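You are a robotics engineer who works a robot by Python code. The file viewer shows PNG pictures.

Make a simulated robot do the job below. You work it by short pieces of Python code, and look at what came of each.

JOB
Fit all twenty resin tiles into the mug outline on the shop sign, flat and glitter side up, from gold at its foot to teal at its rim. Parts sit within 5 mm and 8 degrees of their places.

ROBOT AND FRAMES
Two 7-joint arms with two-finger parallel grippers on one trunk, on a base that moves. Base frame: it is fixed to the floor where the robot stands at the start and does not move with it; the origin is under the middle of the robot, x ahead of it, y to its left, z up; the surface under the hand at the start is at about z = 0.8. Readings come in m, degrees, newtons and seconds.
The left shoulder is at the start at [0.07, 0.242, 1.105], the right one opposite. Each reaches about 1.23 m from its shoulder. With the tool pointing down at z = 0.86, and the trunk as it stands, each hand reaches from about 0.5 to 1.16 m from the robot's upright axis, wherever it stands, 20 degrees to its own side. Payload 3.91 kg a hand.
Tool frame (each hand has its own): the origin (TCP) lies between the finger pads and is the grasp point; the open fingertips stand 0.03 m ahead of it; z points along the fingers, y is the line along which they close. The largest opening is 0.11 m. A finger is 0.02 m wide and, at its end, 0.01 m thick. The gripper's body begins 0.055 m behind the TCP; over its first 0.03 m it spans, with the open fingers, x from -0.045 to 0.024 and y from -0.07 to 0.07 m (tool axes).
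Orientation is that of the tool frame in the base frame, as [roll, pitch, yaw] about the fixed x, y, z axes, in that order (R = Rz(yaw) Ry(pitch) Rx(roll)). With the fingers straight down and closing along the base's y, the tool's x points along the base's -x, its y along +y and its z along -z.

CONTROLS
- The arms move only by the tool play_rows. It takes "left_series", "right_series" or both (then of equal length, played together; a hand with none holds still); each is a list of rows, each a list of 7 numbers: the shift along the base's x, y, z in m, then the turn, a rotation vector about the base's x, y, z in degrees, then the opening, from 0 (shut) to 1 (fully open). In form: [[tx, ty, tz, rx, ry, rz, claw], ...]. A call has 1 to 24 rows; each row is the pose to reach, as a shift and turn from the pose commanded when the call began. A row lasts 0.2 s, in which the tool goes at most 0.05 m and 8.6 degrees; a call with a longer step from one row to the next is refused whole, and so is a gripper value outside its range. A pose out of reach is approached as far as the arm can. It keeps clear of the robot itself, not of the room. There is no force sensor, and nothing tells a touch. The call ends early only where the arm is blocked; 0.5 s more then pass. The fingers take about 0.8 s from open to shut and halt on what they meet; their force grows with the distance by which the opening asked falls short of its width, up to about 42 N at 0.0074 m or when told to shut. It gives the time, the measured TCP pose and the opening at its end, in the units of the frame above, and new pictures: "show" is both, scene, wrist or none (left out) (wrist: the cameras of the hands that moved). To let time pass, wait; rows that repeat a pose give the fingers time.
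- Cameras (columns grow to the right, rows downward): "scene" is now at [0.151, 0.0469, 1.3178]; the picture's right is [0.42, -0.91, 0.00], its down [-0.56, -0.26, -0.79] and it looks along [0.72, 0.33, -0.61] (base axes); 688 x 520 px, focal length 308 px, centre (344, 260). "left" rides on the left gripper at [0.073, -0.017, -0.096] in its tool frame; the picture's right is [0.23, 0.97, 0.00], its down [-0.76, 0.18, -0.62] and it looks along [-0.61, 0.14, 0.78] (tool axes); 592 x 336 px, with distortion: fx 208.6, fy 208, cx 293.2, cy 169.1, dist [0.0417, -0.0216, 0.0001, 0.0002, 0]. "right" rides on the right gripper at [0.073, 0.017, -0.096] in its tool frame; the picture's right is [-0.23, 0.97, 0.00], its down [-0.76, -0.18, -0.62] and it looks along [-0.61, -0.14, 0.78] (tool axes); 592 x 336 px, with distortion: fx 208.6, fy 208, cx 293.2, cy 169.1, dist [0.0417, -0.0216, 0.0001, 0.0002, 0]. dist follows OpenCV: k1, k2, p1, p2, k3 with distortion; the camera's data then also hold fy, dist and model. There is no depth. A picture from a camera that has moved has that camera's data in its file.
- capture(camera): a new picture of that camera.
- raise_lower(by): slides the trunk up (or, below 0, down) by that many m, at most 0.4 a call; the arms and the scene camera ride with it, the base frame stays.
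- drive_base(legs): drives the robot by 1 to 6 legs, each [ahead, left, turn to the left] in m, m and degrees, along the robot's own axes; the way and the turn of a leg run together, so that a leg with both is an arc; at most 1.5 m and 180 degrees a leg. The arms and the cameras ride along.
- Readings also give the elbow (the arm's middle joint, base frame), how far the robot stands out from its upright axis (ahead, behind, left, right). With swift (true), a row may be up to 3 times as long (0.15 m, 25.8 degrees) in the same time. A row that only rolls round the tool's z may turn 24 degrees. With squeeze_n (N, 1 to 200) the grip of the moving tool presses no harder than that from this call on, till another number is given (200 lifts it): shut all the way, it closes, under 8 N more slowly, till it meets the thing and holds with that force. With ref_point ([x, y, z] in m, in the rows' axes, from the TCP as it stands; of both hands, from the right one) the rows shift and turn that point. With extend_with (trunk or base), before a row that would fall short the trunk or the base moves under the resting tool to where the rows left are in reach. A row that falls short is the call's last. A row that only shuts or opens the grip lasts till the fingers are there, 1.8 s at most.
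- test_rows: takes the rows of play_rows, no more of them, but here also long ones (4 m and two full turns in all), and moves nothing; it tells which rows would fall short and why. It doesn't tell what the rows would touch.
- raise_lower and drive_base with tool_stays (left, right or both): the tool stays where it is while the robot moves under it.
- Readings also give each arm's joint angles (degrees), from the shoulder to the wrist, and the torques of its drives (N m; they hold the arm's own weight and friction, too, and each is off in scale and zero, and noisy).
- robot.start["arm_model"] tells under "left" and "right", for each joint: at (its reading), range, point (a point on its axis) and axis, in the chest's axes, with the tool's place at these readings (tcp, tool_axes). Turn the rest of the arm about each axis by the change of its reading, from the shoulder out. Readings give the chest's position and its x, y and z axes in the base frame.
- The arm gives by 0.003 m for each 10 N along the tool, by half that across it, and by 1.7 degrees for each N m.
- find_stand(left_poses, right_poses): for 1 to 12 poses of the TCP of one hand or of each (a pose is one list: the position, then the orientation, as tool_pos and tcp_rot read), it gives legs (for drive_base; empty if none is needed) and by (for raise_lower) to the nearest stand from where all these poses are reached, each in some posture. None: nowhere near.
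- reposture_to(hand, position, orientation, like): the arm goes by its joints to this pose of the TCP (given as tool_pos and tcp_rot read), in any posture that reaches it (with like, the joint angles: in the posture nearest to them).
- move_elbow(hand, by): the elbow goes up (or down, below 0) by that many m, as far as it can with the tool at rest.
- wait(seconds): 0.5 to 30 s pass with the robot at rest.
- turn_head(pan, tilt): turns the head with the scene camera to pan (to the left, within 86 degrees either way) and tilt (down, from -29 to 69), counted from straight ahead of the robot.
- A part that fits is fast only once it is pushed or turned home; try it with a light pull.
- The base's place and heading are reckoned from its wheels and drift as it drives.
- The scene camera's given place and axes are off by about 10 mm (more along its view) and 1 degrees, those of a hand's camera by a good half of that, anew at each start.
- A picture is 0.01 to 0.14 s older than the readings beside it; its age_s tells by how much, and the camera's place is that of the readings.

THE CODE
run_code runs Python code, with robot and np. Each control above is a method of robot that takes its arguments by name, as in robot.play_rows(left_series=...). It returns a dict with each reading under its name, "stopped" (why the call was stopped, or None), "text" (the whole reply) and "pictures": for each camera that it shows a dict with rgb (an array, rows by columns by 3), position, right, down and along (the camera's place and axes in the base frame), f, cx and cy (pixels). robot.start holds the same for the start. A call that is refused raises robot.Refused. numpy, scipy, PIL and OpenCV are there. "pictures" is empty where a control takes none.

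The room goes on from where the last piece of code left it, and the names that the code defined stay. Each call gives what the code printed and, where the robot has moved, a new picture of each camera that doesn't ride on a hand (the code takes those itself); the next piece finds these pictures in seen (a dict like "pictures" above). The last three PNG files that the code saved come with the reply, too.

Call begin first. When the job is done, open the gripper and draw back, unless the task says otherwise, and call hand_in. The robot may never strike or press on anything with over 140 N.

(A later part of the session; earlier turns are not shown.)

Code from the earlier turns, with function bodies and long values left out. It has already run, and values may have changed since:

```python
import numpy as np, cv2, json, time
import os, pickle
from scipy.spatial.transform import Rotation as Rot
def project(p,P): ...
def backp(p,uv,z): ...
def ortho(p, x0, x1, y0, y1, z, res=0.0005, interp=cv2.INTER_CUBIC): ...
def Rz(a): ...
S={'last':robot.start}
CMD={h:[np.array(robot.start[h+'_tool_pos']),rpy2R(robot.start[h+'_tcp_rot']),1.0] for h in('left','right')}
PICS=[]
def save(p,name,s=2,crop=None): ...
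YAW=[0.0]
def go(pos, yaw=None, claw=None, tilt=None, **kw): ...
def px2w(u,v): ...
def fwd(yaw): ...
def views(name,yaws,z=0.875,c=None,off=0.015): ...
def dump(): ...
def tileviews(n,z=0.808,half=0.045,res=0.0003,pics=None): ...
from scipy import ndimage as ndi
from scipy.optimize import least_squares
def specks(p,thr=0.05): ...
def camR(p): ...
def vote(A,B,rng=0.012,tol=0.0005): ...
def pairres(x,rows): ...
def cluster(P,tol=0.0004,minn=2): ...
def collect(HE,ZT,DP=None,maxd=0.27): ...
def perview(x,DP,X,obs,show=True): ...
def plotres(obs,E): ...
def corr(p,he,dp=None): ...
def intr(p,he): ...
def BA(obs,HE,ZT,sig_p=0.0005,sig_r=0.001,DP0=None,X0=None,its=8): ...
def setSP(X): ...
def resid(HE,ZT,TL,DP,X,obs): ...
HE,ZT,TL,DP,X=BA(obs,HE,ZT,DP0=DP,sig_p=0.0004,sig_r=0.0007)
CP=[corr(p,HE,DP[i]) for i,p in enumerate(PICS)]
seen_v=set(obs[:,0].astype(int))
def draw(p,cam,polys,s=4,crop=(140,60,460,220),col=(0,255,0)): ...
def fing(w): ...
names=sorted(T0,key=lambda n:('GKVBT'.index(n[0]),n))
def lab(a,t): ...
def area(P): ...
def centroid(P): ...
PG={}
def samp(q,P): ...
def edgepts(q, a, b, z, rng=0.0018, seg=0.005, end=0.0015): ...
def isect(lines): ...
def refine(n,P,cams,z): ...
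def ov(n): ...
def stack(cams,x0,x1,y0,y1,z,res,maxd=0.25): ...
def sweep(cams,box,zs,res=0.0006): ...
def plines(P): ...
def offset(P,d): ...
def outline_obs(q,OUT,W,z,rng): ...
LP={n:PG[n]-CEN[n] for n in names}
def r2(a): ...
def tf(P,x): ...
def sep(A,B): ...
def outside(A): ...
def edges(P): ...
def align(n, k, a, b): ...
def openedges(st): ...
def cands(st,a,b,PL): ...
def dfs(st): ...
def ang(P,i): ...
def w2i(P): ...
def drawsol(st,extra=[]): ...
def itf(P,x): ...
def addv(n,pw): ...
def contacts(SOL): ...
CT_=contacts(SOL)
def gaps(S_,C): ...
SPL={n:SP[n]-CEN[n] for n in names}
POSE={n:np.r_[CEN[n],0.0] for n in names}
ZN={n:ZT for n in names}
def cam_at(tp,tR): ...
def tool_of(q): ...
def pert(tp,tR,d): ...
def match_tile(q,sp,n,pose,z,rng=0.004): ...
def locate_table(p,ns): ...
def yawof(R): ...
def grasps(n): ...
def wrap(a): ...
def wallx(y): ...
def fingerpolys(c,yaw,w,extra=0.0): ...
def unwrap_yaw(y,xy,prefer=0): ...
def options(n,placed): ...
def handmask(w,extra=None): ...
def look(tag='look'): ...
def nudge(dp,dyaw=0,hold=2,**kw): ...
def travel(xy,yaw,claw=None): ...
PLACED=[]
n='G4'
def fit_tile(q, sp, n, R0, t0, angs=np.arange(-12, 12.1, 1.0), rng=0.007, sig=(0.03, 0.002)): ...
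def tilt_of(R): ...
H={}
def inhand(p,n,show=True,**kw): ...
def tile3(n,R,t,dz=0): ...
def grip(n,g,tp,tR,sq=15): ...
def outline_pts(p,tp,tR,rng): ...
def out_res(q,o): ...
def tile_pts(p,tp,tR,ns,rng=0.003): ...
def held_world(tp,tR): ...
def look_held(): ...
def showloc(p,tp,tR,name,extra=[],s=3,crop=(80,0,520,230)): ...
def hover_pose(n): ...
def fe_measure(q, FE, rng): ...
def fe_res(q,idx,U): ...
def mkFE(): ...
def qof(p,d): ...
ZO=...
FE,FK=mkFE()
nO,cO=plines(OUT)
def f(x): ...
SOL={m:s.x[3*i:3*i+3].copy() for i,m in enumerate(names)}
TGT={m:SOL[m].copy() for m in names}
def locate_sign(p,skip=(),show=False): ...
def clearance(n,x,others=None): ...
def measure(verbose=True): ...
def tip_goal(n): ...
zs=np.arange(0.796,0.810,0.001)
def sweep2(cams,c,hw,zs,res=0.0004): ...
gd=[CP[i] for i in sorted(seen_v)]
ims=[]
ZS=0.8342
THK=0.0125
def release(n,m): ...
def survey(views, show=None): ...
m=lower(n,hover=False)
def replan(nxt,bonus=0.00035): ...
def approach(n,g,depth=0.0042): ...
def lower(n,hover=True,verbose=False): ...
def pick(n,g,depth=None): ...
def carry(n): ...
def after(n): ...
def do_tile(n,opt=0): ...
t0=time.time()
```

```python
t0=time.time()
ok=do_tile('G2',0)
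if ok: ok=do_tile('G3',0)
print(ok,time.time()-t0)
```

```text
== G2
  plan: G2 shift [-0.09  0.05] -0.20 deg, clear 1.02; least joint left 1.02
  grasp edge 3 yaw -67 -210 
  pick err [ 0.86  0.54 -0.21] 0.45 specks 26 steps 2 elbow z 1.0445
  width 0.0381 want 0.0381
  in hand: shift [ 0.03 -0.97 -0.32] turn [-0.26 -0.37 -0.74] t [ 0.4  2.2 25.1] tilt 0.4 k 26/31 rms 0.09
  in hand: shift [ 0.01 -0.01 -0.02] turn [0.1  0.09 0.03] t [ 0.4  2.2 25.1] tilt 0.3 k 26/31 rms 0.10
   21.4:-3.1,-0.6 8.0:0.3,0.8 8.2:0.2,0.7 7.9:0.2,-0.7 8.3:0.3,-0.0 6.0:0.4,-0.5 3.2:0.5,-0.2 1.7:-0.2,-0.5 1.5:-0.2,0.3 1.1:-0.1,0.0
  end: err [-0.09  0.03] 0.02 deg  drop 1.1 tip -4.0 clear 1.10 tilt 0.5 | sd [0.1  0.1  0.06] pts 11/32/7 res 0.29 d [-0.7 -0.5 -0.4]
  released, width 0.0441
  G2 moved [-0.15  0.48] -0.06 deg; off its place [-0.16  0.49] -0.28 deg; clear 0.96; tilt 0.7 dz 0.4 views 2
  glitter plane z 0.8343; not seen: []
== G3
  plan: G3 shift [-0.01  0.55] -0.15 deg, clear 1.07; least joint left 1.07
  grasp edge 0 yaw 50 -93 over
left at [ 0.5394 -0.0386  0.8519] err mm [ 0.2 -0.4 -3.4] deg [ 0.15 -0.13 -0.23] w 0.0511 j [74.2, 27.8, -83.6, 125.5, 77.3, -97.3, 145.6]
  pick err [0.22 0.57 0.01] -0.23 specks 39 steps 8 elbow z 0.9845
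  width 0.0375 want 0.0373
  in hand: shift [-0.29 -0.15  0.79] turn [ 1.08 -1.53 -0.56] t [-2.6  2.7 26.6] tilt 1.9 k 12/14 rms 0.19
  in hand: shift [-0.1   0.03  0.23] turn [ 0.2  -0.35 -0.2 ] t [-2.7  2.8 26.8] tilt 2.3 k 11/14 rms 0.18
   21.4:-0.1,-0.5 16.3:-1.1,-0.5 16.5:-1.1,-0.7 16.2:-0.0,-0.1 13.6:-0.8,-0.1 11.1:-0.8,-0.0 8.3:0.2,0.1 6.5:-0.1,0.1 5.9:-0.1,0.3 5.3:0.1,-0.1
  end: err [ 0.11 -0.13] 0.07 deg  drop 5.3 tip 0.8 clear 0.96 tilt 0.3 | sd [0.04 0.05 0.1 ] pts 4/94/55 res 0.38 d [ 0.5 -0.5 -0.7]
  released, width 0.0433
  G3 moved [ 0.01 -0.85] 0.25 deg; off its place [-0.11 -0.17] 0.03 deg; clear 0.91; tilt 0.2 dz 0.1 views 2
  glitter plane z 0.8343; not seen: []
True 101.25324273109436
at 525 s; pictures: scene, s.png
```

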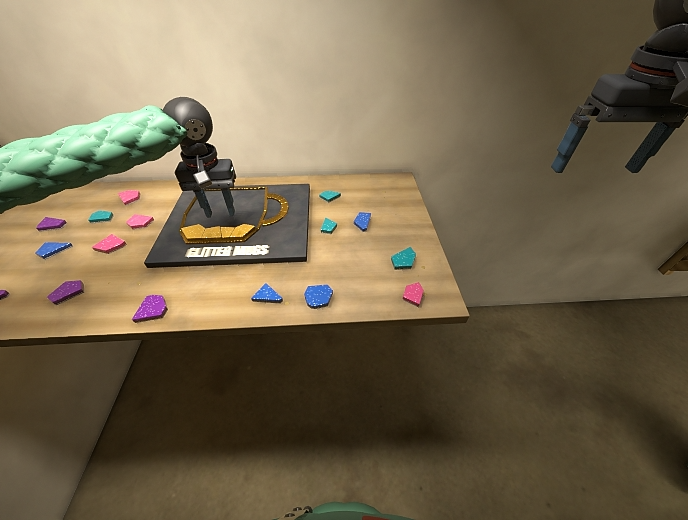

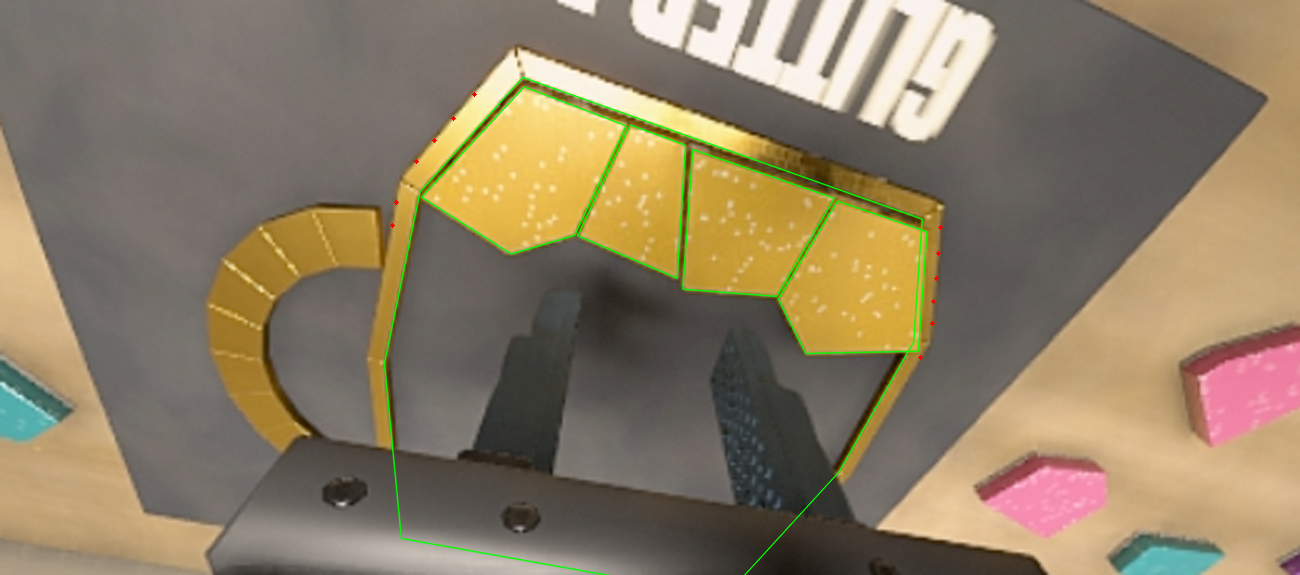

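```python
t0=time.time()
for n in ['K3','K2']:
    ok=do_tile(n,0)
    if not ok: break
print(ok,time.time()-t0)
print([(c,g['k'],round(g['y1']),round(g['y2']),round(g['c1'],3)) for c,g in options('K1',PLACED)])
```

```text
== K3
  plan: K3 shift [0.08 0.33] 0.03 deg, clear 1.02; least joint left 1.02
  grasp edge 4 yaw -26 12 
  pick err [-0.2   0.17 -0.36] -0.07 specks 48 steps 3 elbow z 1.0817
  width 0.0537 want 0.0536
  in hand: shift [-0.49 -0.29 -0.24] turn [ 0.2  -0.45  0.05] t [ 7.4  3.1 25.3] tilt 0.6 k 22/25 rms 0.16
  in hand: shift [ 0.09 -0.03 -0.14] turn [0.36 0.27 0.04] t [ 7.5  3.1 25.2] tilt 0.7 k 20/25 rms 0.13
left at [0.778  0.3876 0.8948] err mm [ 3.2 -1.4 -0.2] deg [ 0.04 -0.2  -0.15] w 0.0537 j [78.6, 59.8, -78.7, 101.9, 84.2, -92.0, 53.0]
   21.3:-3.0,-0.0 15.3:-0.5,-0.5 14.8:0.5,-0.3 14.8:0.5,-0.3 14.8:0.5,-0.3 14.8:-0.4,0.2 12.4:-0.4,0.8 9.9:0.5,-0.1 7.5:0.1,0.4 5.4:0.1,-0.2 2.4:-0.8,0.3 1.5:0.2,0.2 0.8:0.2,0.1
  end: err [0.25 0.14] 0.13 deg  drop 0.8 tip -3.9 clear 0.92 tilt 0.7 | sd [0.05 0.07 0.12] pts 6/11/27 res 0.55 d [ 0.6 -0.3 -1.8]
  released, width 0.0594
  K3 moved [0.03 0.11] 0.08 deg; off its place [-0.13  0.31] -0.02 deg; clear 1.03; tilt 0.7 dz 0.5 views 2
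  glitter plane z 0.8344; not seen: ['G1', 'G2', 'G3']
== K2
  plan: K2 shift [-0.12  0.52] -0.05 deg, clear 1.21; least joint left 1.14
  grasp edge 3 yaw 78 81 over
  pick err [ 0.35 -0.33 -0.37] -0.34 specks 35 steps 2 elbow z 1.0673
  width 0.0459 want 0.0461
  in hand: shift [0.47 0.53 0.13] turn [-0.37  0.32  0.36] t [ 1.1 -3.2 26.3] tilt 0.2 k 33/36 rms 0.14
  in hand: shift [-0.11  0.02  0.18] turn [ 0.19  0.04 -0.07] t [ 1.  -3.2 26.5] tilt 0.1 k 35/36 rms 0.12
   20.3:-2.6,-1.6 16.1:-0.6,0.3 15.7:-0.6,0.7 15.2:0.4,0.1 13.0:0.5,1.0 10.0:-0.2,0.8 8.5:-0.2,0.1 5.4:0.3,-0.0 4.6:0.3,-0.1
  end: err [ 0.34 -0.11] 0.02 deg  drop 4.6 tip 0.9 clear 0.88 tilt 0.4 | sd [0.07 0.05 0.05] pts 19/121/41 res 0.40 d [ 0.6 -0.7 -0.5]
  released, width 0.0516
  G4 moved [-0.52 -0.01] -0.06 deg; off its place [-0.35  0.4 ] -0.17 deg; clear 0.81; tilt 0.6 dz -0.2 views 1
  G1 moved [-0.33 -0.04] -0.40 deg; off its place [-0.32  0.58] -0.22 deg; clear 0.99; tilt 0.6 dz 0.2 views 2
  K2 moved [-0.46 -0.05] -0.05 deg; off its place [-0.93  0.58] -0.12 deg; clear 0.93; tilt 0.6 dz 0.2 views 2
  glitter plane z 0.8345; not seen: []
True 92.6571912765503
[(np.float64(3.9), 2, -95, 38, np.float64(0.018)), (np.float64(4.6), 2, 85, -142, np.float64(0.015)), (np.float64(8.0), 3, 121, -105, np.float64(0.015))]
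at 592 s; pictures: scene, s.png
```

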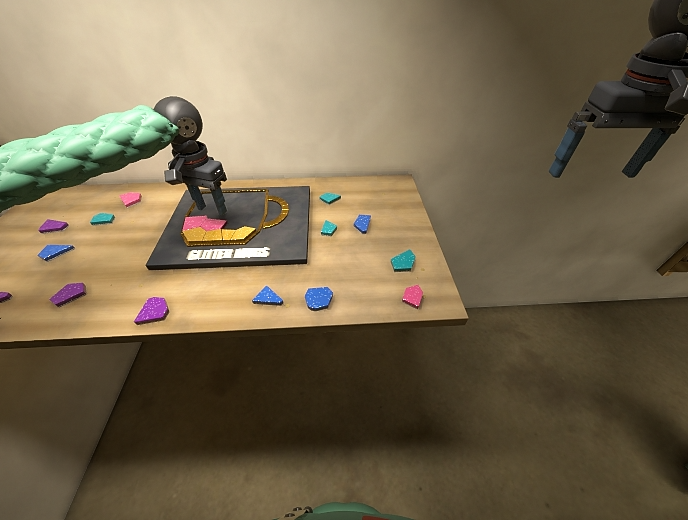

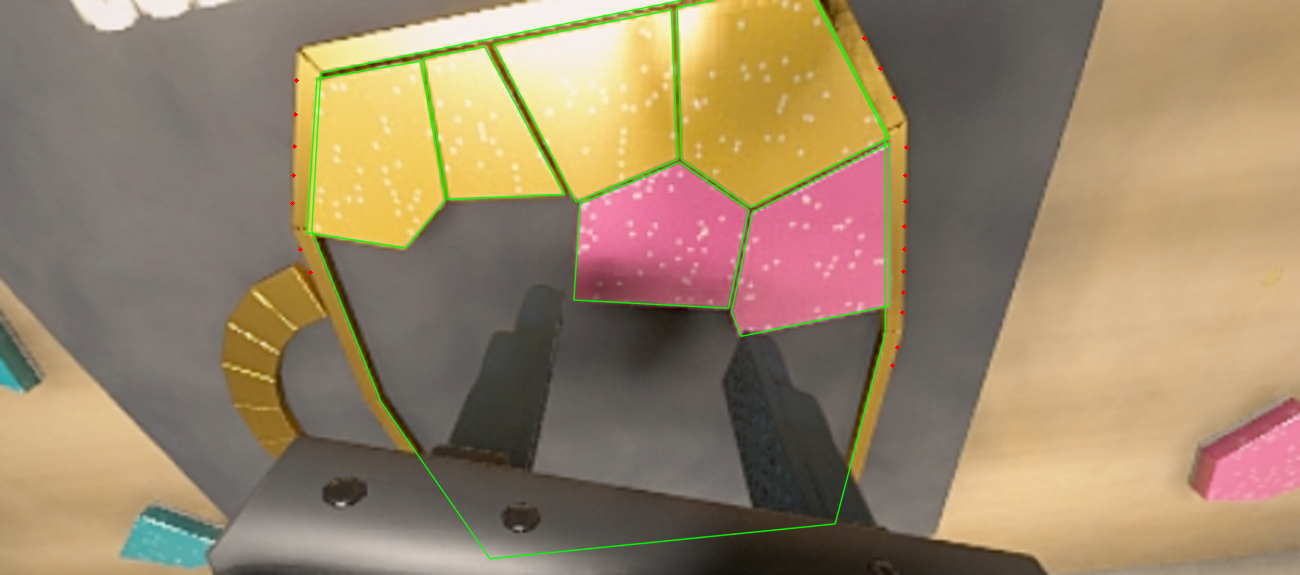

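```python
t0=time.time()
for n in ['K1','K4']:
    ok=do_tile(n,0)
    if not ok: break
print(ok,time.time()-t0)
```

```text
== K1
  plan: K1 shift [-0.4  -0.15] -0.06 deg, clear 0.93; least joint left 1.11
  grasp edge 2 yaw -95 38 
  pick err [-0.25  0.8  -0.25] -0.07 specks 61 steps 3 elbow z 1.0683
  width 0.0603 want 0.0602
  in hand: shift [-0.38  0.23 -0.48] turn [-0.39  0.01 -0.01] t [ 5.2  5.5 24.9] tilt 0.1 k 36/39 rms 0.10
  in hand: shift [ 0.03 -0.01 -0.07] turn [ 0.11 -0.05  0.02] t [ 5.2  5.5 24.9] tilt 0.1 k 36/39 rms 0.11
left at [0.7822 0.2393 0.8964] err mm [-1.2 -2.9  1.4] deg [-0.18  0.24 -0.33] w 0.0603 j [79.2, 48.3, -79.4, 103.2, 83.4, -93.7, 91.9]
   21.8:-1.0,0.9 15.4:0.0,-0.7 15.4:-0.0,-0.7 15.0:-0.4,0.1 12.4:-0.4,-0.2 9.5:-0.9,-0.5 6.2:0.1,0.2 4.2:-0.6,-0.2 2.2:0.0,0.3 1.7:0.1,0.2 0.4:0.1,-0.1
  end: err [ 0.09 -0.12] -0.32 deg  drop 0.4 tip -4.7 clear 0.87 tilt 0.2 | sd [0.04 0.06 0.08] pts 14/124/79 res 0.30 d [ 0.4 -0.3 -1.8]
  released, width 0.0661
  G2 moved [-0.37  0.03] 0.05 deg; off its place [-0.51  0.52] -0.18 deg; clear 0.62; tilt 0.6 dz 0.5 views 2
  K1 moved [-0.38  0.18] -0.08 deg; off its place [-0.87  0.14] 0.19 deg; clear 0.86; tilt 0.2 dz 0.5 views 2
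  glitter plane z 0.8343; not seen: ['K3']
== K4
  plan: K4 shift [-0.44  0.56] -0.32 deg, clear -0.35; least joint left 0.97
  grasp edge 1 yaw -122 -193 over
  pick err [ 0.26  0.39 -0.36] -0.05 specks 52 steps 2 elbow z 1.0183
  width 0.0531 want 0.0532
  in hand: shift [-0.64  0.29 -0.23] turn [-0.88 -0.05  0.08] t [-0.3 -4.  25.9] tilt 1.1 k 21/22 rms 0.15
  in hand: shift [-0.05  0.01  0.04] turn [ 0.2   0.35 -0.1 ] t [-0.4 -4.  26. ] tilt 0.9 k 21/22 rms 0.17
   21.0:-0.8,0.4 16.3:-0.8,-0.8 15.0:0.3,-0.1 14.7:-0.7,-0.4 14.6:-0.7,-0.4 14.6:-0.7,-0.4 14.6:-0.7,-0.4 15.3:0.3,0.3 15.3:0.3,0.3 15.0:-0.7,-0.0 15.0:-0.7,-0.1 15.4:0.4,0.3 15.4:0.5,0.3 15.1:-0.5,0.0 15.1:-0.5,-0.0 15.8:0.5,-0.3 15.8:0.6,-0.3 15.8:0.5,-0.3 15.4:-0.4,0.3 15.4:-0.4,0.4 16.1:0.6,0.1 15.8:-0.3,-0.2 15.1:-0.2,0.1 15.1:-0.2,0.1 15.1:-0.2,0.1 15.1:-0.2,0.1 15.8:0.7,-0.2
  end: err [ 0.71 -0.2 ] -0.08 deg  drop 15.8 tip 11.7 clear -0.77 tilt 0.7 | sd [0.05 0.04 0.05] pts 24/28/103 res 0.42 d [ 1.  -0.4 -0.8]
False 121.83514213562012
at 668 s; pictures: scene, s.png, a.png
```

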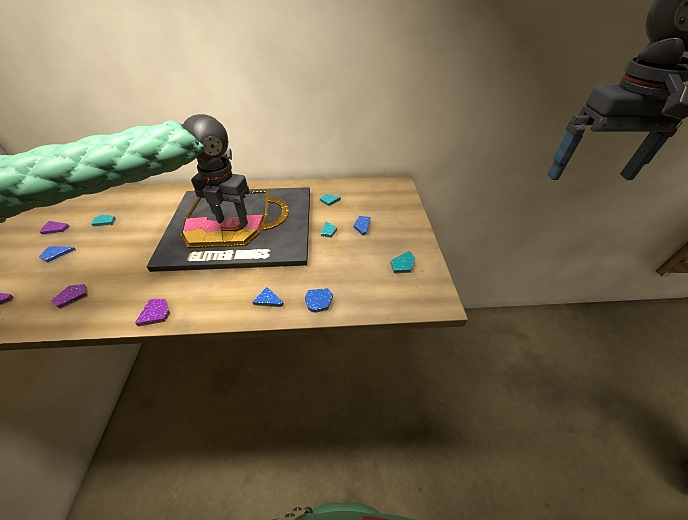

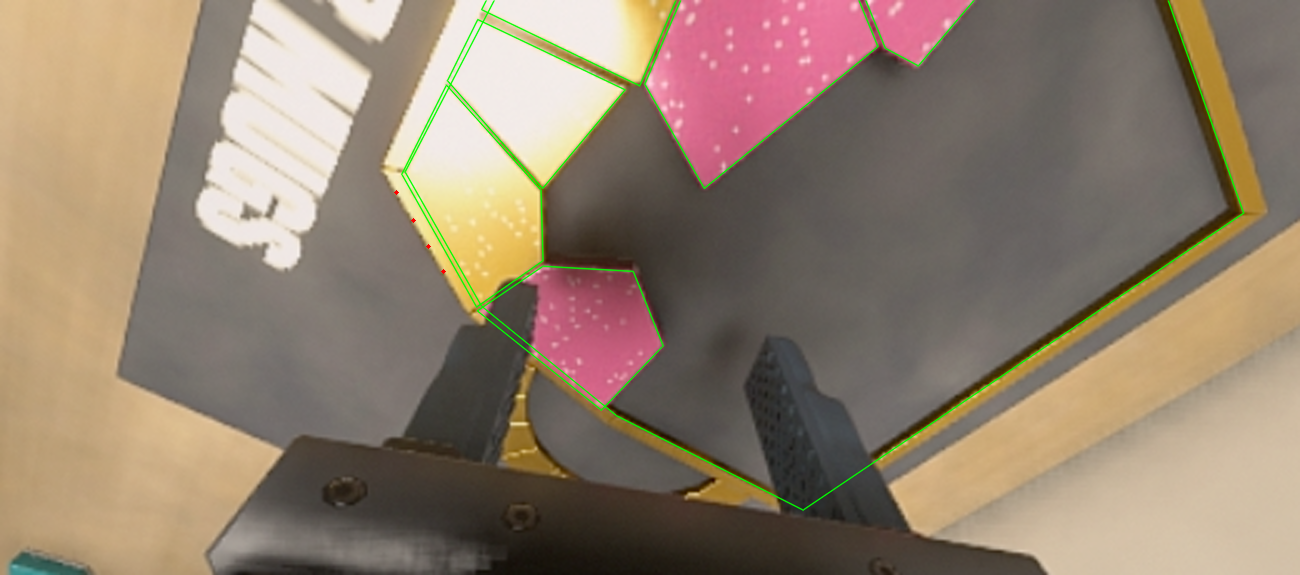

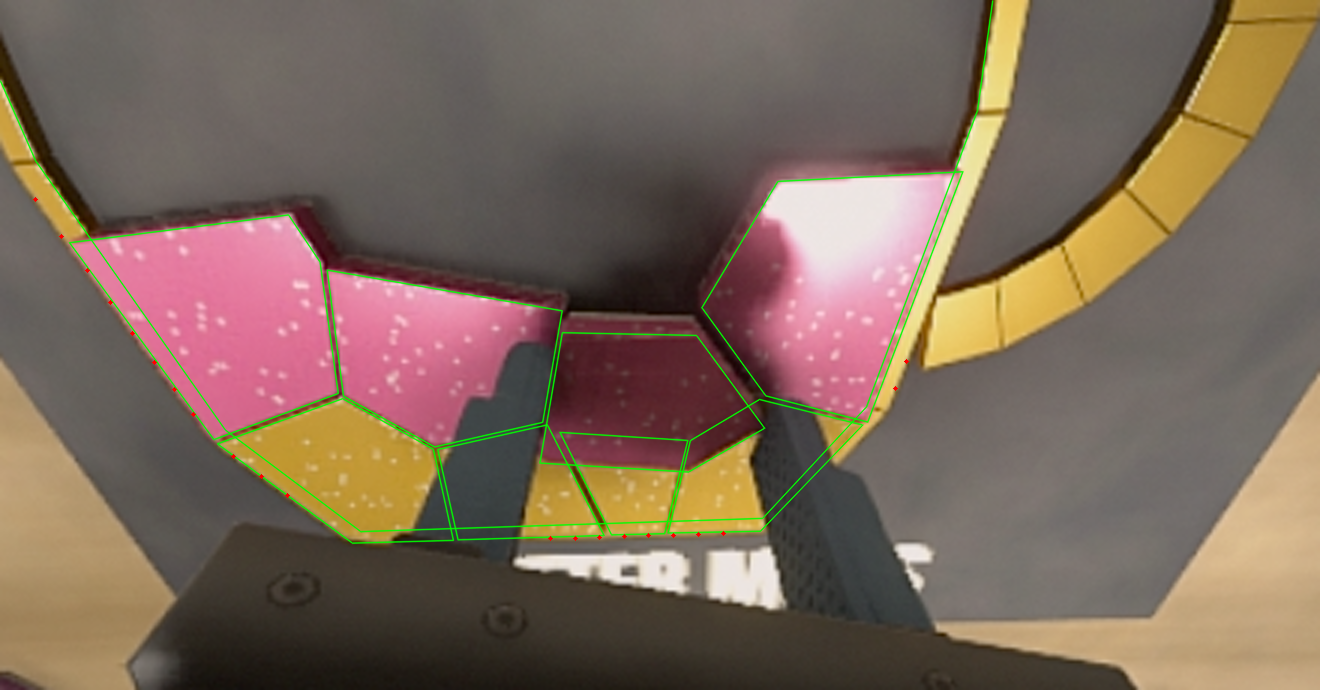

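```python
nudge([0,0,0.006],step=0.005)
prs=[]
for i,a_ in enumerate(names):
    for b_ in names[:i]:
        s_=sep(tf(LP[a_],SOL[a_]),tf(LP[b_],SOL[b_]))
        if s_<0.00115: prs.append((a_,b_)); print(a_,b_,round(s_*1000,2))
print({m:round(sep(tf(LP['K4'],TGT['K4']),tf(LP[m],POSE[m]))*1000,2) for m in PLACED})
def corner(nm,other):
    A=tf(LP[nm],SOL[nm]); nn,cc=plines(tf(LP[other],SOL[other])); k=np.argmin((A@nn.T-cc).max(1)); v=PG[nm][k]; nA,cA=plines(PG[nm]); ims=[]
    vs=[i for i in range(len(PICS)) if PICS[i]['tag']==nm]
    vs.sort(key=lambda i:(CP[i]['position'][:2]-v)@(nA[k]+nA[k-1]))
    for i in vs[:2]:
        a=ortho(CP[i],v[0]-0.008,v[0]+0.008,v[1]-0.008,v[1]+0.008,ZT,0.00006)[:266,:266].astype(float); a=np.clip(a*130/a.mean(),0,255).astype(np.uint8)
        u=np.c_[(v[1]+0.008-PG[nm][:,1]),(v[0]+0.008-PG[nm][:,0])]/0.00006
        cv2.polylines(a,[np.round(u*16).astype(np.int32)],True,(0,255,0),1,cv2.LINE_AA,4); ims.append(lab(a,nm+'/'+other))
    return np.hstack(ims)
save(np.vstack([np.hstack([corner(a_,b_),corner(b_,a_)]) for a_,b_ in prs]),'a.png',1)
```

```text
K4 G1 -0.23
V3 K4 0.95
V4 K4 -0.08
B3 V2 0.87
B3 B2 1.13
{'G4': np.float64(33.13), 'G1': np.float64(-0.35), 'G2': np.float64(1.49), 'G3': np.float64(0.97), 'K3': np.float64(55.85), 'K2': np.float64(1.42), 'K1': np.float64(1.46)}
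at 669 s; pictures: scene, a.png
```

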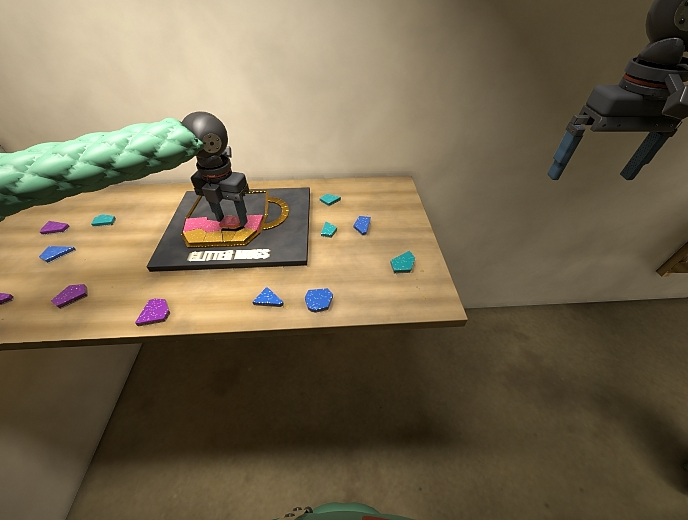

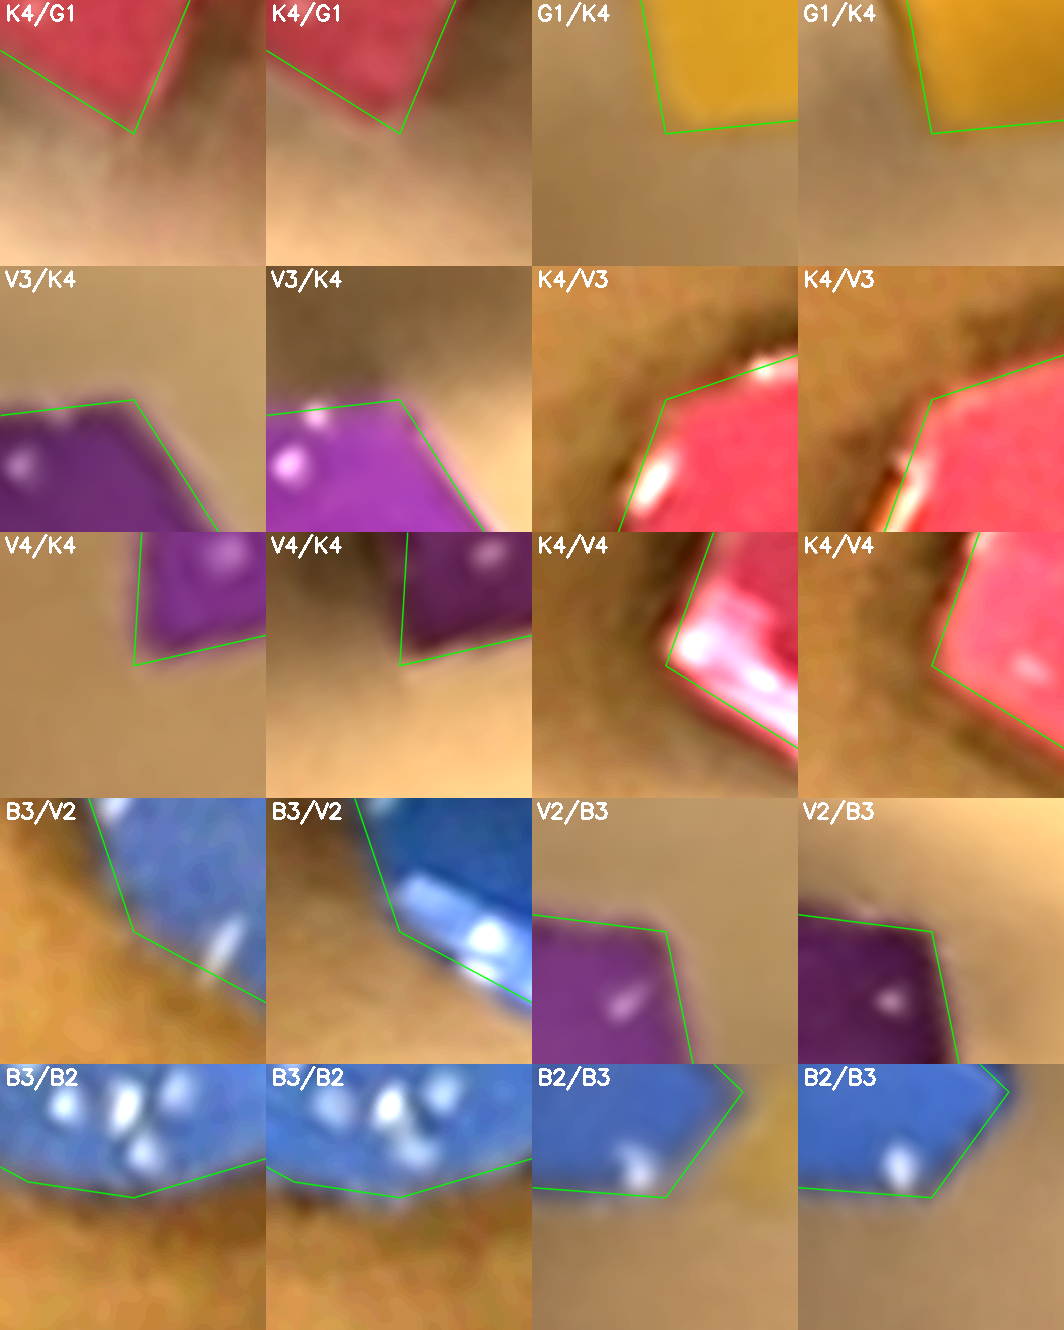

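```python
LC={m:LP[m].copy() for m in names}
def blunt(nm,other,d=0.0007):
    A=tf(LC[nm],SOL[nm]); nn,cc=plines(tf(LP[other],SOL[other])); k=np.argmin((A@nn.T-cc).max(1)); P=LC[nm]
    u=P[k-1]-P[k]; v=P[(k+1)%len(P)]-P[k]; u/=np.linalg.norm(u); v/=np.linalg.norm(v); b=(u+v)/np.linalg.norm(u+v); s_=d/(u@b)
    LC[nm]=np.vstack([P[:k],P[k]+u*s_,P[k]+v*s_,P[k+1:]])
for a_,b_ in [('K4','G1'),('V4','K4')]: blunt(a_,b_); blunt(b_,a_)
def clearance(n,x,others=None):
    A=tf(LC[n],x); return min([-(A@nO.T-cO).max()]+[sep(A,tf(LC[m],POSE[m])) for m in (PLACED if others is None else others) if m!=n])
def hidden(q,U,marg=0.0025):
    h=np.zeros(len(U),bool)
    if not len(U): return h
    Q=backp(q,U,ZS)[:,:2]
    for m in PLACED:
        nn,cc=plines(tf(LP[m],POSE[m])); h|=(Q@nn.T-cc).max(1)<marg
    return h
_op=outline_pts
def outline_pts(p,tp,tR,rng):
    o=_op(p,tp,tR,rng); return o[~hidden(cam_at(tp,tR),o[:,2:])]
_fm=fe_measure
def fe_measure(q,FE,rng):
    i,U=_fm(q,FE,rng); k=~hidden(q,U); return i[k],U[k]
n='K4'; TGT[n][:2]+=[0.00025,-0.0001]; print(clearance(n,TGT[n]))
m=lower(n)
if m: release(n,m); after(n)
```

```text
0.0006256325382628658
   21.0:1.1,0.2 15.6:-0.2,-0.6 15.6:-0.1,-0.6 15.6:-0.1,-0.6 15.3:-0.1,0.1 13.2:-0.0,0.5 11.1:0.1,-0.1 8.4:0.2,0.2 6.2:0.2,-0.2 5.5:0.2,0.2 5.2:0.2,-0.2
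  end: err [ 0.2  -0.15] 0.06 deg  drop 5.2 tip 1.1 clear 0.38 tilt 0.6 | sd [0.07 0.06 0.08] pts 6/18/94 res 0.75 d [-1.6  0.  -0.6]
  released, width 0.0592
  K1 moved [ 0.39 -0.39] 0.29 deg; off its place [-0.48 -0.25] 0.48 deg; clear 0.61; tilt 0.6 dz 0.3 views 2
  K4 moved [ 0.31 -0.51] 0.50 deg; off its place [-0.09  0.1 ] 0.12 deg; clear 1.14; tilt 0.3 dz 0.1 views 2
  glitter plane z 0.8344; not seen: ['G4']
at 686 s; pictures: scene, s.png
```

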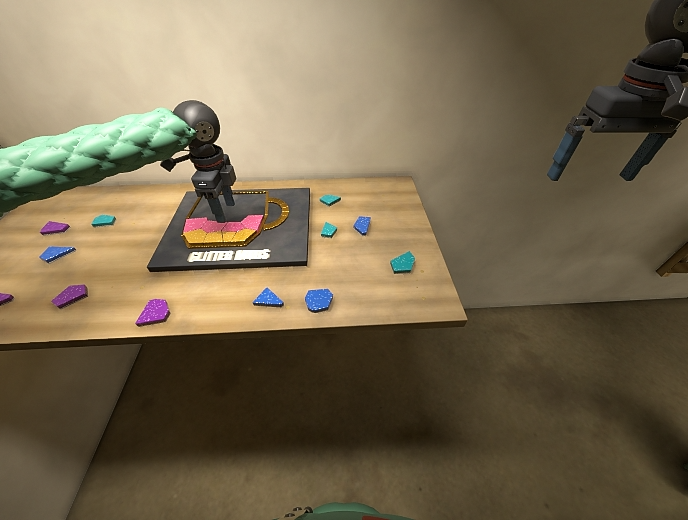

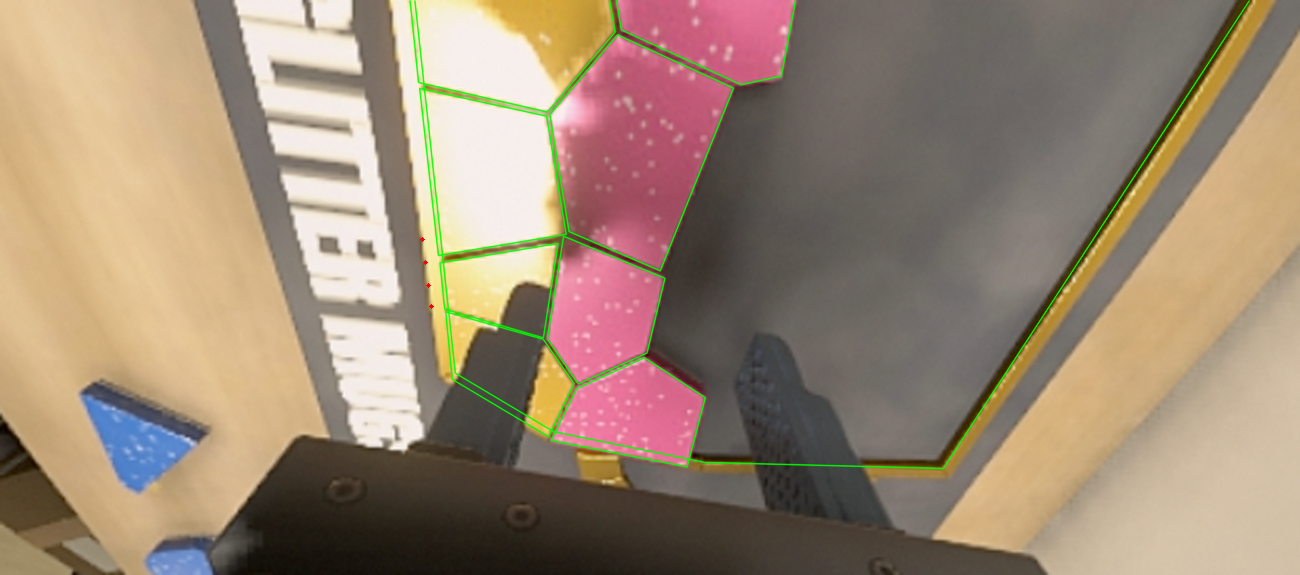

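```python
import inspect
def fullsurvey(cx,show='all',z=0.905):
    global LOOSE
    vs=[[cx,0.29,z,-90],[cx+0.02,0.32,z,0],[cx,0.35,z,90]]
    if cx<0.86: vs=[[cx-0.02,0.32,z,-180]]+vs
    if YAW[0]>-40: vs=vs[::-1]
    LOOSE=True
    try: return survey(vs,show=show)
    finally: LOOSE=False
LOOSE=False
def survey(views,show=None):
    Vs=[]
    for v in views:
        if v is not None: go(v[:3],v[3],claw=None,hold=2,minclear=0.008)
        p=look(); tp,tR=locate_sign(p,skip=() if LOOSE else PLACED[-1:]); q=cam_at(tp,tR); p['F']={}
        for m in PLACED:
            c=np.r_[POSE[m][:2],ZS]; u=project(q,c)
            if not(0<u[0]<592 and 0<u[1]<230): continue
            f=fit_tile(q,p['sp'],m,Rz(np.degrees(POSE[m][2])),c,angs=[0,-1.5,1.5,-3,3] if m==PLACED[-1] else [0],rng=0.003,sig=(0.03,0.001))
            if f is not None and f['k']>=8 and f['rms']<0.3: p['F'][m]=f
        Vs.append(p)
    ms=[m for m in PLACED if any(m in p['F'] for p in Vs)]; nv=len(Vs); last=PLACED[-1]
    def f(x):
        R=[]; ps={m:x[6*nv+1+3*i:6*nv+4+3*i] for i,m in enumerate(ms)}; z=x[6*nv]
        for j,p in enumerate(Vs):
            d=x[6*j:6*j+6]; q=cam_at(*pert(p['tp'],p['tR'],d)); R+=[out_res(q,p['o']),fe_res(q,p['fi'],p['fU'])/np.where(FE[p['fi'],5]==1,0.0003,0.0005),d[:3]/0.0006,d[3:]/0.0007]
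            if p['F']:
                P=np.vstack([tf(SPL[m][F['a']],ps[m]) for m,F in p['F'].items()]); U=np.vstack([F['U'] for F in p['F'].values()])
                R.append(((project(q,np.c_[P,np.full(len(P),z)])-U)/0.2).ravel())
        for m in ms: R.append((ps[m]-POSE[m])/(np.array([0.00015,0.00015,0.005])*(30 if m==last or LOOSE else 1)))
        return np.r_[np.concatenate(R),(z-ZS)/0.0003]
    x0=np.r_[np.concatenate([p['d'] for p in Vs]),ZS,np.concatenate([POSE[m] for m in ms])]
    s=least_squares(lambda y:f(x0+y*0.001),np.zeros(len(x0)),loss='soft_l1',max_nfev=25,ftol=1e-5); sx=x0+s.x*0.001
    for i,m in enumerate(ms):
        new=sx[6*nv+1+3*i:6*nv+4+3*i].copy(); POSE[m],dm=new,new-POSE[m]; Vs[0].setdefault('dm',{})[m]=dm
    for m in ms:
        new=POSE[m]; dm=Vs[0]['dm'][m]
        F=[p['F'][m] for p in Vs if m in p['F']]; Rm=Rot.from_matrix([a['R'] for a in F]).mean().as_matrix(); dzm=np.mean([a['t'][2] for a in F])-ZS
        if m==last or np.linalg.norm(dm[:2])>0.0003 or show=='all': print('  %s moved %s %.2f deg; off its place %s %.2f deg; clear %.2f; tilt %.1f dz %.1f views %d'%(m,np.round(dm[:2]*1000,2),np.degrees(dm[2]),np.round((new-SOL[m])[:2]*1000,2),wrap(np.degrees(new[2]-SOL[m][2])),clearance(m,new)*1000,tilt_of(Rm),dzm*1000,len(F)))
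    print('  glitter plane z %.4f; not seen:'%sx[6*nv],[m for m in PLACED if m not in ms])
    for j,p in enumerate(Vs): p['d']=sx[6*j:6*j+6]
    p=Vs[-1]; tp,tR=pert(p['tp'],p['tR'],p['d'])
    if show: showloc(p,tp,tR,'s.png',s=2.5,crop=(40,0,560,230))
    return Vs
def replan(nxt,bonus=0.00025):
    free=[m for m in names if m not in PLACED]; C=[c for c in CT_ if c[0] in free or c[2] in free]
    fixed=lambda m: m=='out' or m in PLACED
    bo=np.array([bonus if (c[0]==nxt and fixed(c[2])) or (c[2]==nxt and fixed(c[0])) else 0 for c in C])
    cp=[(a,b) for a,b in [('V4','K4')] if a in free or b in free]
    def f(x):
        S_={m:POSE[m] for m in PLACED}; S_.update({m:x[3*i:3*i+3] for i,m in enumerate(free)})
        g=np.r_[(gaps(S_,C)+bo[:,None]).ravel(),[sep(tf(LC[a],S_[a]),tf(LC[b],S_[b]))+0.0003 for a,b in cp]]
        return np.r_[np.exp(-(g-0.0015)/0.0008),((x-x0).reshape(-1,3)/[0.004,0.004,0.1]).ravel()]
    x0=np.concatenate([SOL[m] for m in free])
    s=least_squares(f,np.concatenate([TGT[m] for m in free]),x_scale=np.r_[[0.001,0.001,0.03]*len(free)],max_nfev=12)
    for i,m in enumerate(free): TGT[m]=s.x[3*i:3*i+3].copy()
    S_={m:POSE[m] if m in PLACED else TGT[m] for m in names}; g=gaps(S_,C)
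    print('  plan: %s shift %s %.2f deg, clear %.2f; least joint left %.2f'%(nxt,np.round((TGT[nxt]-SOL[nxt])[:2]*1000,2),np.degrees(TGT[nxt][2]-SOL[nxt][2]),clearance(nxt,TGT[nxt])*1000,g.min()*1000))
t0=time.time()
Vs=fullsurvey(0.76)
for n in ['V1','V4']:
    ok=do_tile(n,0)
    if not ok: break
print(ok,time.time()-t0)
```

```text
G4 moved [-0.15  0.05] 0.18 deg; off its place [-0.5   0.43] -0.12 deg; clear 0.70; tilt 0.4 dz -0.2 views 2
  G1 moved [ 0.01 -0.14] 0.04 deg; off its place [-0.46  0.58] -0.14 deg; clear 0.89; tilt 0.1 dz -0.3 views 3
  G2 moved [-0.16 -0.11] -0.16 deg; off its place [-0.55  0.59] -0.14 deg; clear 0.59; tilt 1.0 dz 0.3 views 2
  G3 moved [0.01 0.04] -0.04 deg; off its place [-0.12 -0.08] -0.30 deg; clear 0.77; tilt 1.6 dz 0.1 views 1
  K3 moved [-0.06 -0.  ] -0.11 deg; off its place [-0.36  0.35] -0.00 deg; clear 0.93; tilt 0.3 dz -0.0 views 3
  K2 moved [-0.03 -0.03] -0.02 deg; off its place [-1.    0.65] -0.13 deg; clear 1.00; tilt 0.5 dz 0.4 views 4
  K1 moved [ 0.07 -0.16] 0.08 deg; off its place [-0.41 -0.41] 0.57 deg; clear 0.48; tilt 0.1 dz -0.2 views 3
  K4 moved [ 0.01 -0.06] -0.03 deg; off its place [-0.08  0.03] 0.09 deg; clear 1.09; tilt 0.5 dz -0.4 views 3
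  glitter plane z 0.8344; not seen: []
== V1
  plan: V1 shift [-0.37 -0.04] 0.19 deg, clear 1.20; least joint left 1.12
  grasp edge 3 yaw 4 -2 
left at [0.7884 0.7774 0.8965] err mm [ 3.  -0.7  1.5] deg [ 0.1   0.01 -0.16] w 0.0731 j [81.7, 70.9, -80.9, 71.5, 86.9, -90.0, 4.2]
  pick err [0.72 0.11 0.24] 0.08 specks 50 steps 2 elbow z 1.0779
  width 0.0584 want 0.0587
  in hand: shift [ 0.18 -0.19  0.09] turn [0.45 0.2  0.23] t [ 4.4  4.1 25.1] tilt 0.4 k 29/30 rms 0.12
  in hand: shift [-0.01  0.    0.02] turn [0.07 0.15 0.03] t [ 4.4  4.1 25.1] tilt 0.5 k 30/30 rms 0.13
   21.3:-0.2,-0.7 15.5:-1.7,-0.1 16.1:-0.7,0.2 15.5:-0.7,0.5 14.5:0.3,0.1 11.4:0.3,-0.8 8.9:-0.1,-0.1 6.9:-0.1,0.5 4.1:-0.1,-0.4 2.5:-0.1,0.1 1.0:-0.1,0.4 1.1:-0.2,0.4 0.5:-0.1,-0.3 0.6:-0.1,-0.3
  end: err [-0.13 -0.31] -0.12 deg  drop 0.6 tip -4.4 clear 0.94 tilt 0.3 | sd [0.03 0.03 0.07] pts 11/11/80 res 0.36 d [ 0.2 -1.2 -0.7]
  released, width 0.0645
  V1 moved [ 0.13 -0.35] -0.10 deg; off its place [-0.11 -0.08] 0.21 deg; clear 1.30; tilt 0.1 dz 0.2 views 2
  glitter plane z 0.8341; not seen: ['G1', 'G2', 'G3', 'K4']
== V4
  plan: V4 shift [-0.44  0.21] 0.04 deg, clear 0.77; least joint left 1.11
  grasp edge 0 yaw -77 7 over
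left at [0.5177 0.3994 0.8546] err mm [ 2.8  1.1 -0.7] deg [0.1  0.02 0.11] w 0.0711 j [71.6, 81.6, -81.4, 134.2, 81.0, -84.8, -24.2]
  pick err [ 0.58  0.54 -0.22] 0.07 specks 48 steps 5 elbow z 1.0926
  width 0.0568 want 0.0575
  in hand: shift [-0.24 -0.3  -0.08] turn [ 0.05 -0.19  0.04] t [-1.7 -3.5 25.9] tilt 0.2 k 49/49 rms 0.10
  in hand: shift [-0.02  0.01  0.04] turn [-0.03 -0.01 -0.01] t [-1.7 -3.5 26. ] tilt 0.2 k 49/49 rms 0.11
   22.6:-1.2,-1.1 14.6:-1.1,0.2 14.6:-0.1,0.2 12.2:0.0,0.3 9.4:0.1,-0.1 7.3:0.1,-0.4 5.4:0.1,-0.4 5.0:0.2,0.1
  end: err [0.18 0.11] 0.08 deg  drop 5.0 tip 0.9 clear 0.55 tilt 0.3 | sd [0.03 0.03 0.04] pts 4/16/126 res 0.34 d [ 0.4 -0.1 -0.3]
  released, width 0.0631
  V4 moved [0.06 0.37] 0.19 deg; off its place [-0.56  0.47] 0.15 deg; clear 0.82; tilt 0.4 dz 0.1 views 2
  glitter plane z 0.8344; not seen: ['G2', 'G3']
True 103.63974285125732
at 763 s; pictures: scene, s.png
```

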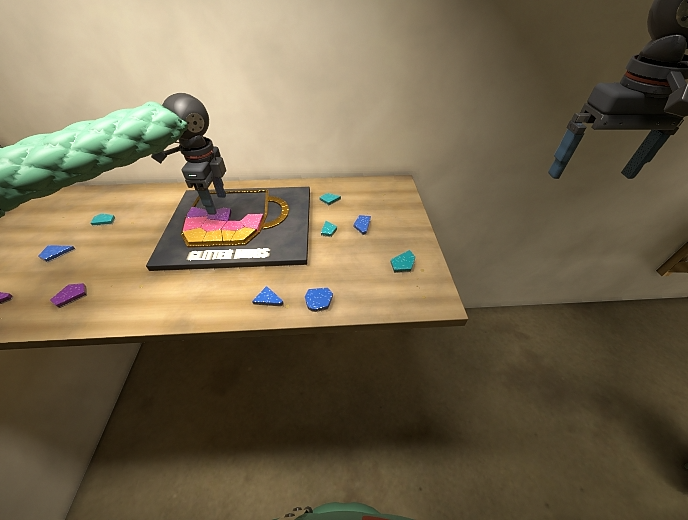

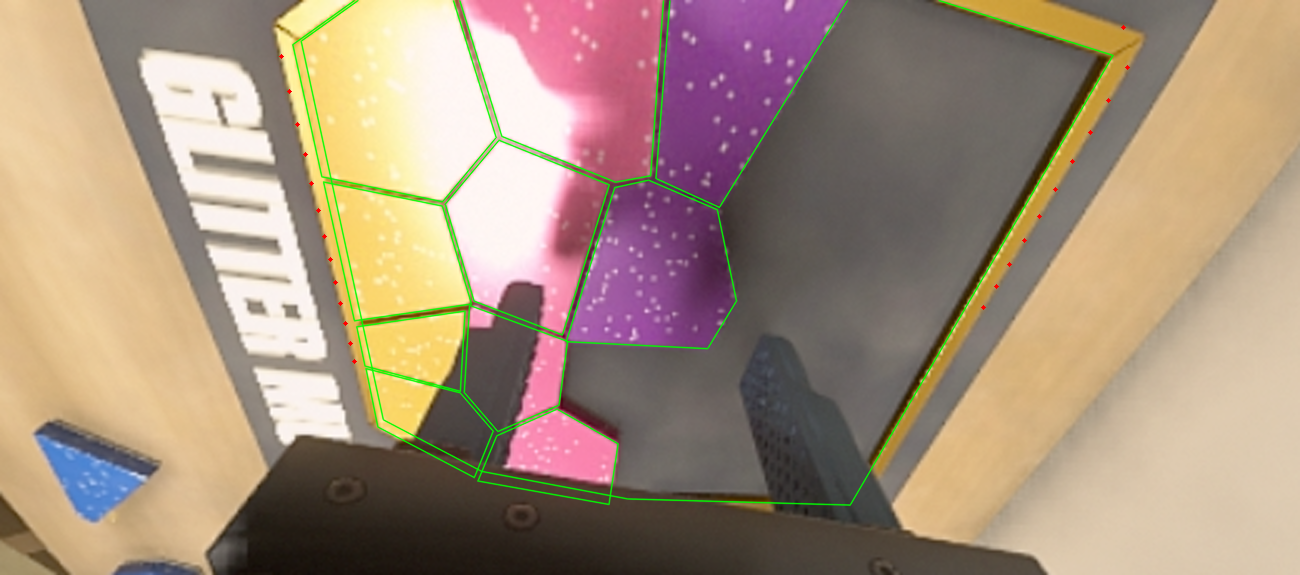

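```python
t0=time.time()
for n in ['V2','V3']:
    ok=do_tile(n,0)
    if not ok: break
print(ok,time.time()-t0)
```

```text
== V2
  plan: V2 shift [-0.38  0.05] 0.03 deg, clear 1.04; least joint left 1.04
  grasp edge 2 yaw 128 -96 over
left at [0.5422 0.7609 0.8934] err mm [ 1.   2.3 -1.6] deg [-0.24  0.32  0.19] w 0.0573 j [69.6, 97.5, -76.1, 104.2, 91.1, -83.2, 134.8]
  pick err [-0.33 -0.54 -0.08] 0.33 specks 33 steps 3 elbow z 1.1439
  width 0.039 want 0.0391
  in hand: shift [-0.25 -0.61 -0.03] turn [-0.28 -0.01 -0.15] t [-4.   2.6 25.8] tilt 0.3 k 32/34 rms 0.10
  in hand: shift [0.01 0.06 0.  ] turn [-0.16 -0.13  0.04] t [-4.   2.7 25.8] tilt 0.5 k 33/34 rms 0.11
   20.0:-2.1,-0.4 15.7:-0.3,-0.1 14.4:-0.2,-0.3 11.4:-0.1,0.4 9.1:-0.0,0.0 6.8:0.0,-0.3 5.4:0.1,-0.5 5.0:0.1,0.3 4.9:0.1,0.3
  end: err [0.09 0.32] -0.18 deg  drop 4.9 tip 0.7 clear 0.66 tilt 0.7 | sd [0.04 0.04 0.03] pts 15/77/94 res 0.29 d [ 0.8  0.1 -0.3]
  released, width 0.0452
  V2 moved [-0.23 -0.31] -0.14 deg; off its place [-0.69 -0.57] 0.07 deg; clear 0.38; tilt 0.5 dz 0.8 views 2
  glitter plane z 0.8344; not seen: ['G1']
== V3
  plan: V3 shift [-0.01 -0.06] 0.37 deg, clear 0.94; least joint left 0.94
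  grasp edge 0 yaw 58 -66 over
  pick err [-0.27 -0.06 -0.29] -0.01 specks 27 steps 3 elbow z 1.1217
  width 0.0617 want 0.0621
  in hand: shift [-0.11 -0.26  0.01] turn [-0.61 -0.09 -0.06] t [-0.   0.5 26.1] tilt 0.5 k 27/28 rms 0.12
  in hand: shift [ 0.02 -0.01 -0.03] turn [-0.23  0.15 -0.03] t [-0.   0.5 26.1] tilt 0.8 k 26/28 rms 0.11
  no in-hand fit
  no in-hand fit
  no in-hand fit
  no in-hand fit
  no in-hand fit
  no in-hand fit
  no in-hand fit
  no in-hand fit
  no in-hand fit
  no in-hand fit
  no in-hand fit
  no in-hand fit
  no in-hand fit
  no in-hand fit
  no in-hand fit
  no in-hand fit
   21.9:-1.6,-1.0 15.0:0.3,-0.1 13.0:0.3,-0.6 10.4:0.4,0.1 8.4:0.4,0.7 5.8:-0.4,-0.4 5.3:-0.4,0.3 4.8:-0.3,-0.1
  end: err [-0.33 -0.07] -0.04 deg  drop 4.8 tip 0.9 clear 1.22 tilt 0.7 | sd [0.02 0.02 0.03] pts 28/55/158 res 0.31 d [-0.2 -0.3 -0.8]
  released, width 0.006
  glitter plane z 0.8344; not seen: ['G3', 'V1', 'V3']
True 87.99714922904968
at 836 s; pictures: scene, s.png
```

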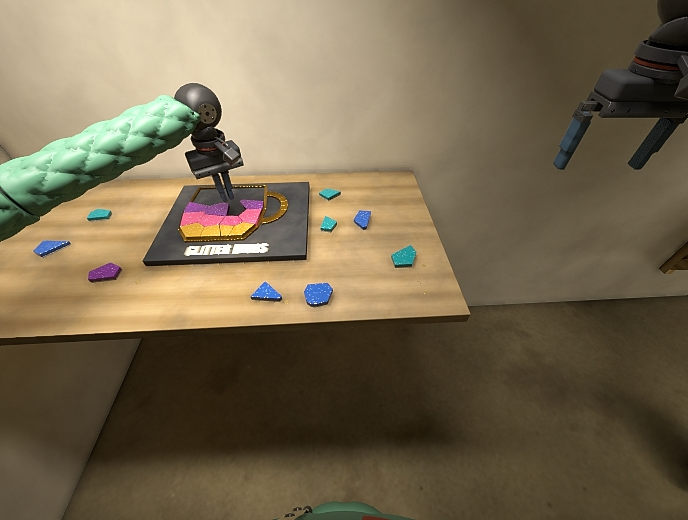

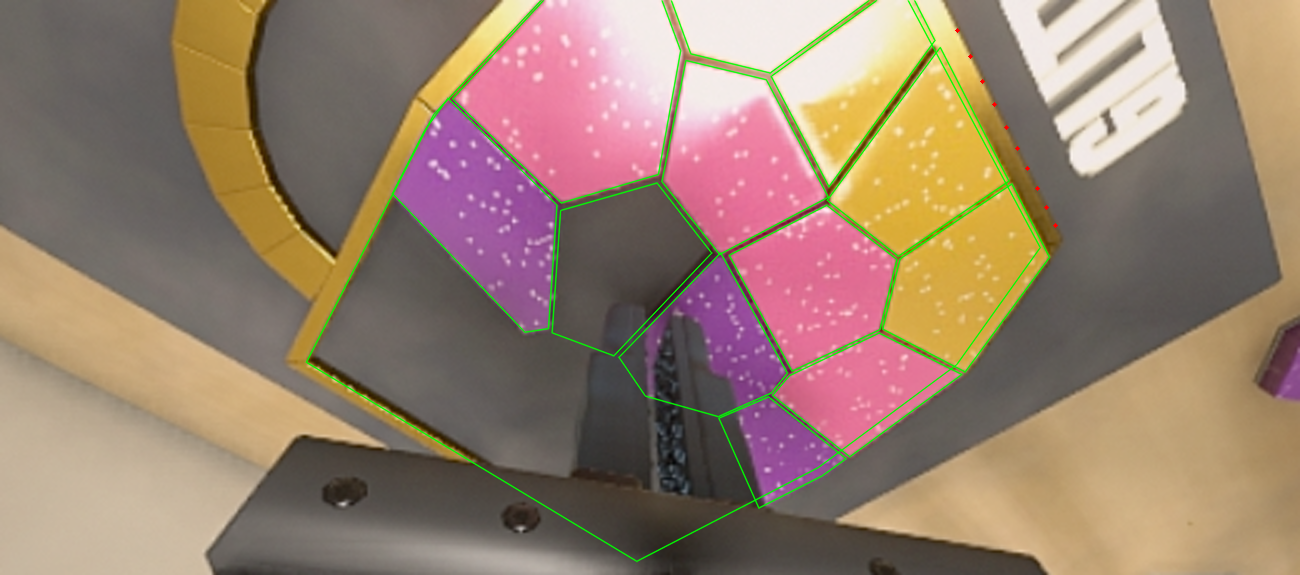

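```python
PLACED.remove('V3'); ZN['V3']=ZT
sc=seen['scene']; c=backp(sc,np.array([104.,271.]),0.813)[:2]; print(c)
travel(c+[0.0,0],0,claw=0.8); go([c[0],c[1],0.885],hold=3)
p=look(); save(p,'a.png'); q=cam_at(p['tp'],p['tR'])
hsv=cv2.cvtColor(p['rgb'],cv2.COLOR_RGB2HSV); mk=(hsv[...,0]>130)&(hsv[...,0]<160)&(hsv[...,1]>90)&(p['mask']>0)
l,nl=ndi.label(mk); sz=ndi.sum(mk,l,range(1,nl+1)); cs_=[backp(q,np.array(ndi.center_of_mass(l==i+1))[::-1],ZT) for i in range(nl) if sz[i]>300]; print(cs_)
c=min(cs_,key=lambda v:np.linalg.norm(v[:2]-c))
f=fit_tile(q,p['sp'],'V3',np.eye(3),c,angs=np.arange(-180,180,1.5),rng=0.008)
print(f['k'],f['rms'],f['t'],tilt_of(f['R']),np.degrees(np.arctan2(f['R'][1,0],f['R'][0,0])))
```

```text
[0.61416232 0.53124703]
[array([0.5981019 , 0.5361681 , 0.81346319]), array([0.82680443, 0.29094434, 0.81346319]), array([0.85656557, 0.22448883, 0.81346319])]
23 0.14765624681347686 [0.60235626 0.53657793 0.81360229] 0.6138990723160194 -31.537413561582962
at 840 s; pictures: scene, a.png
```

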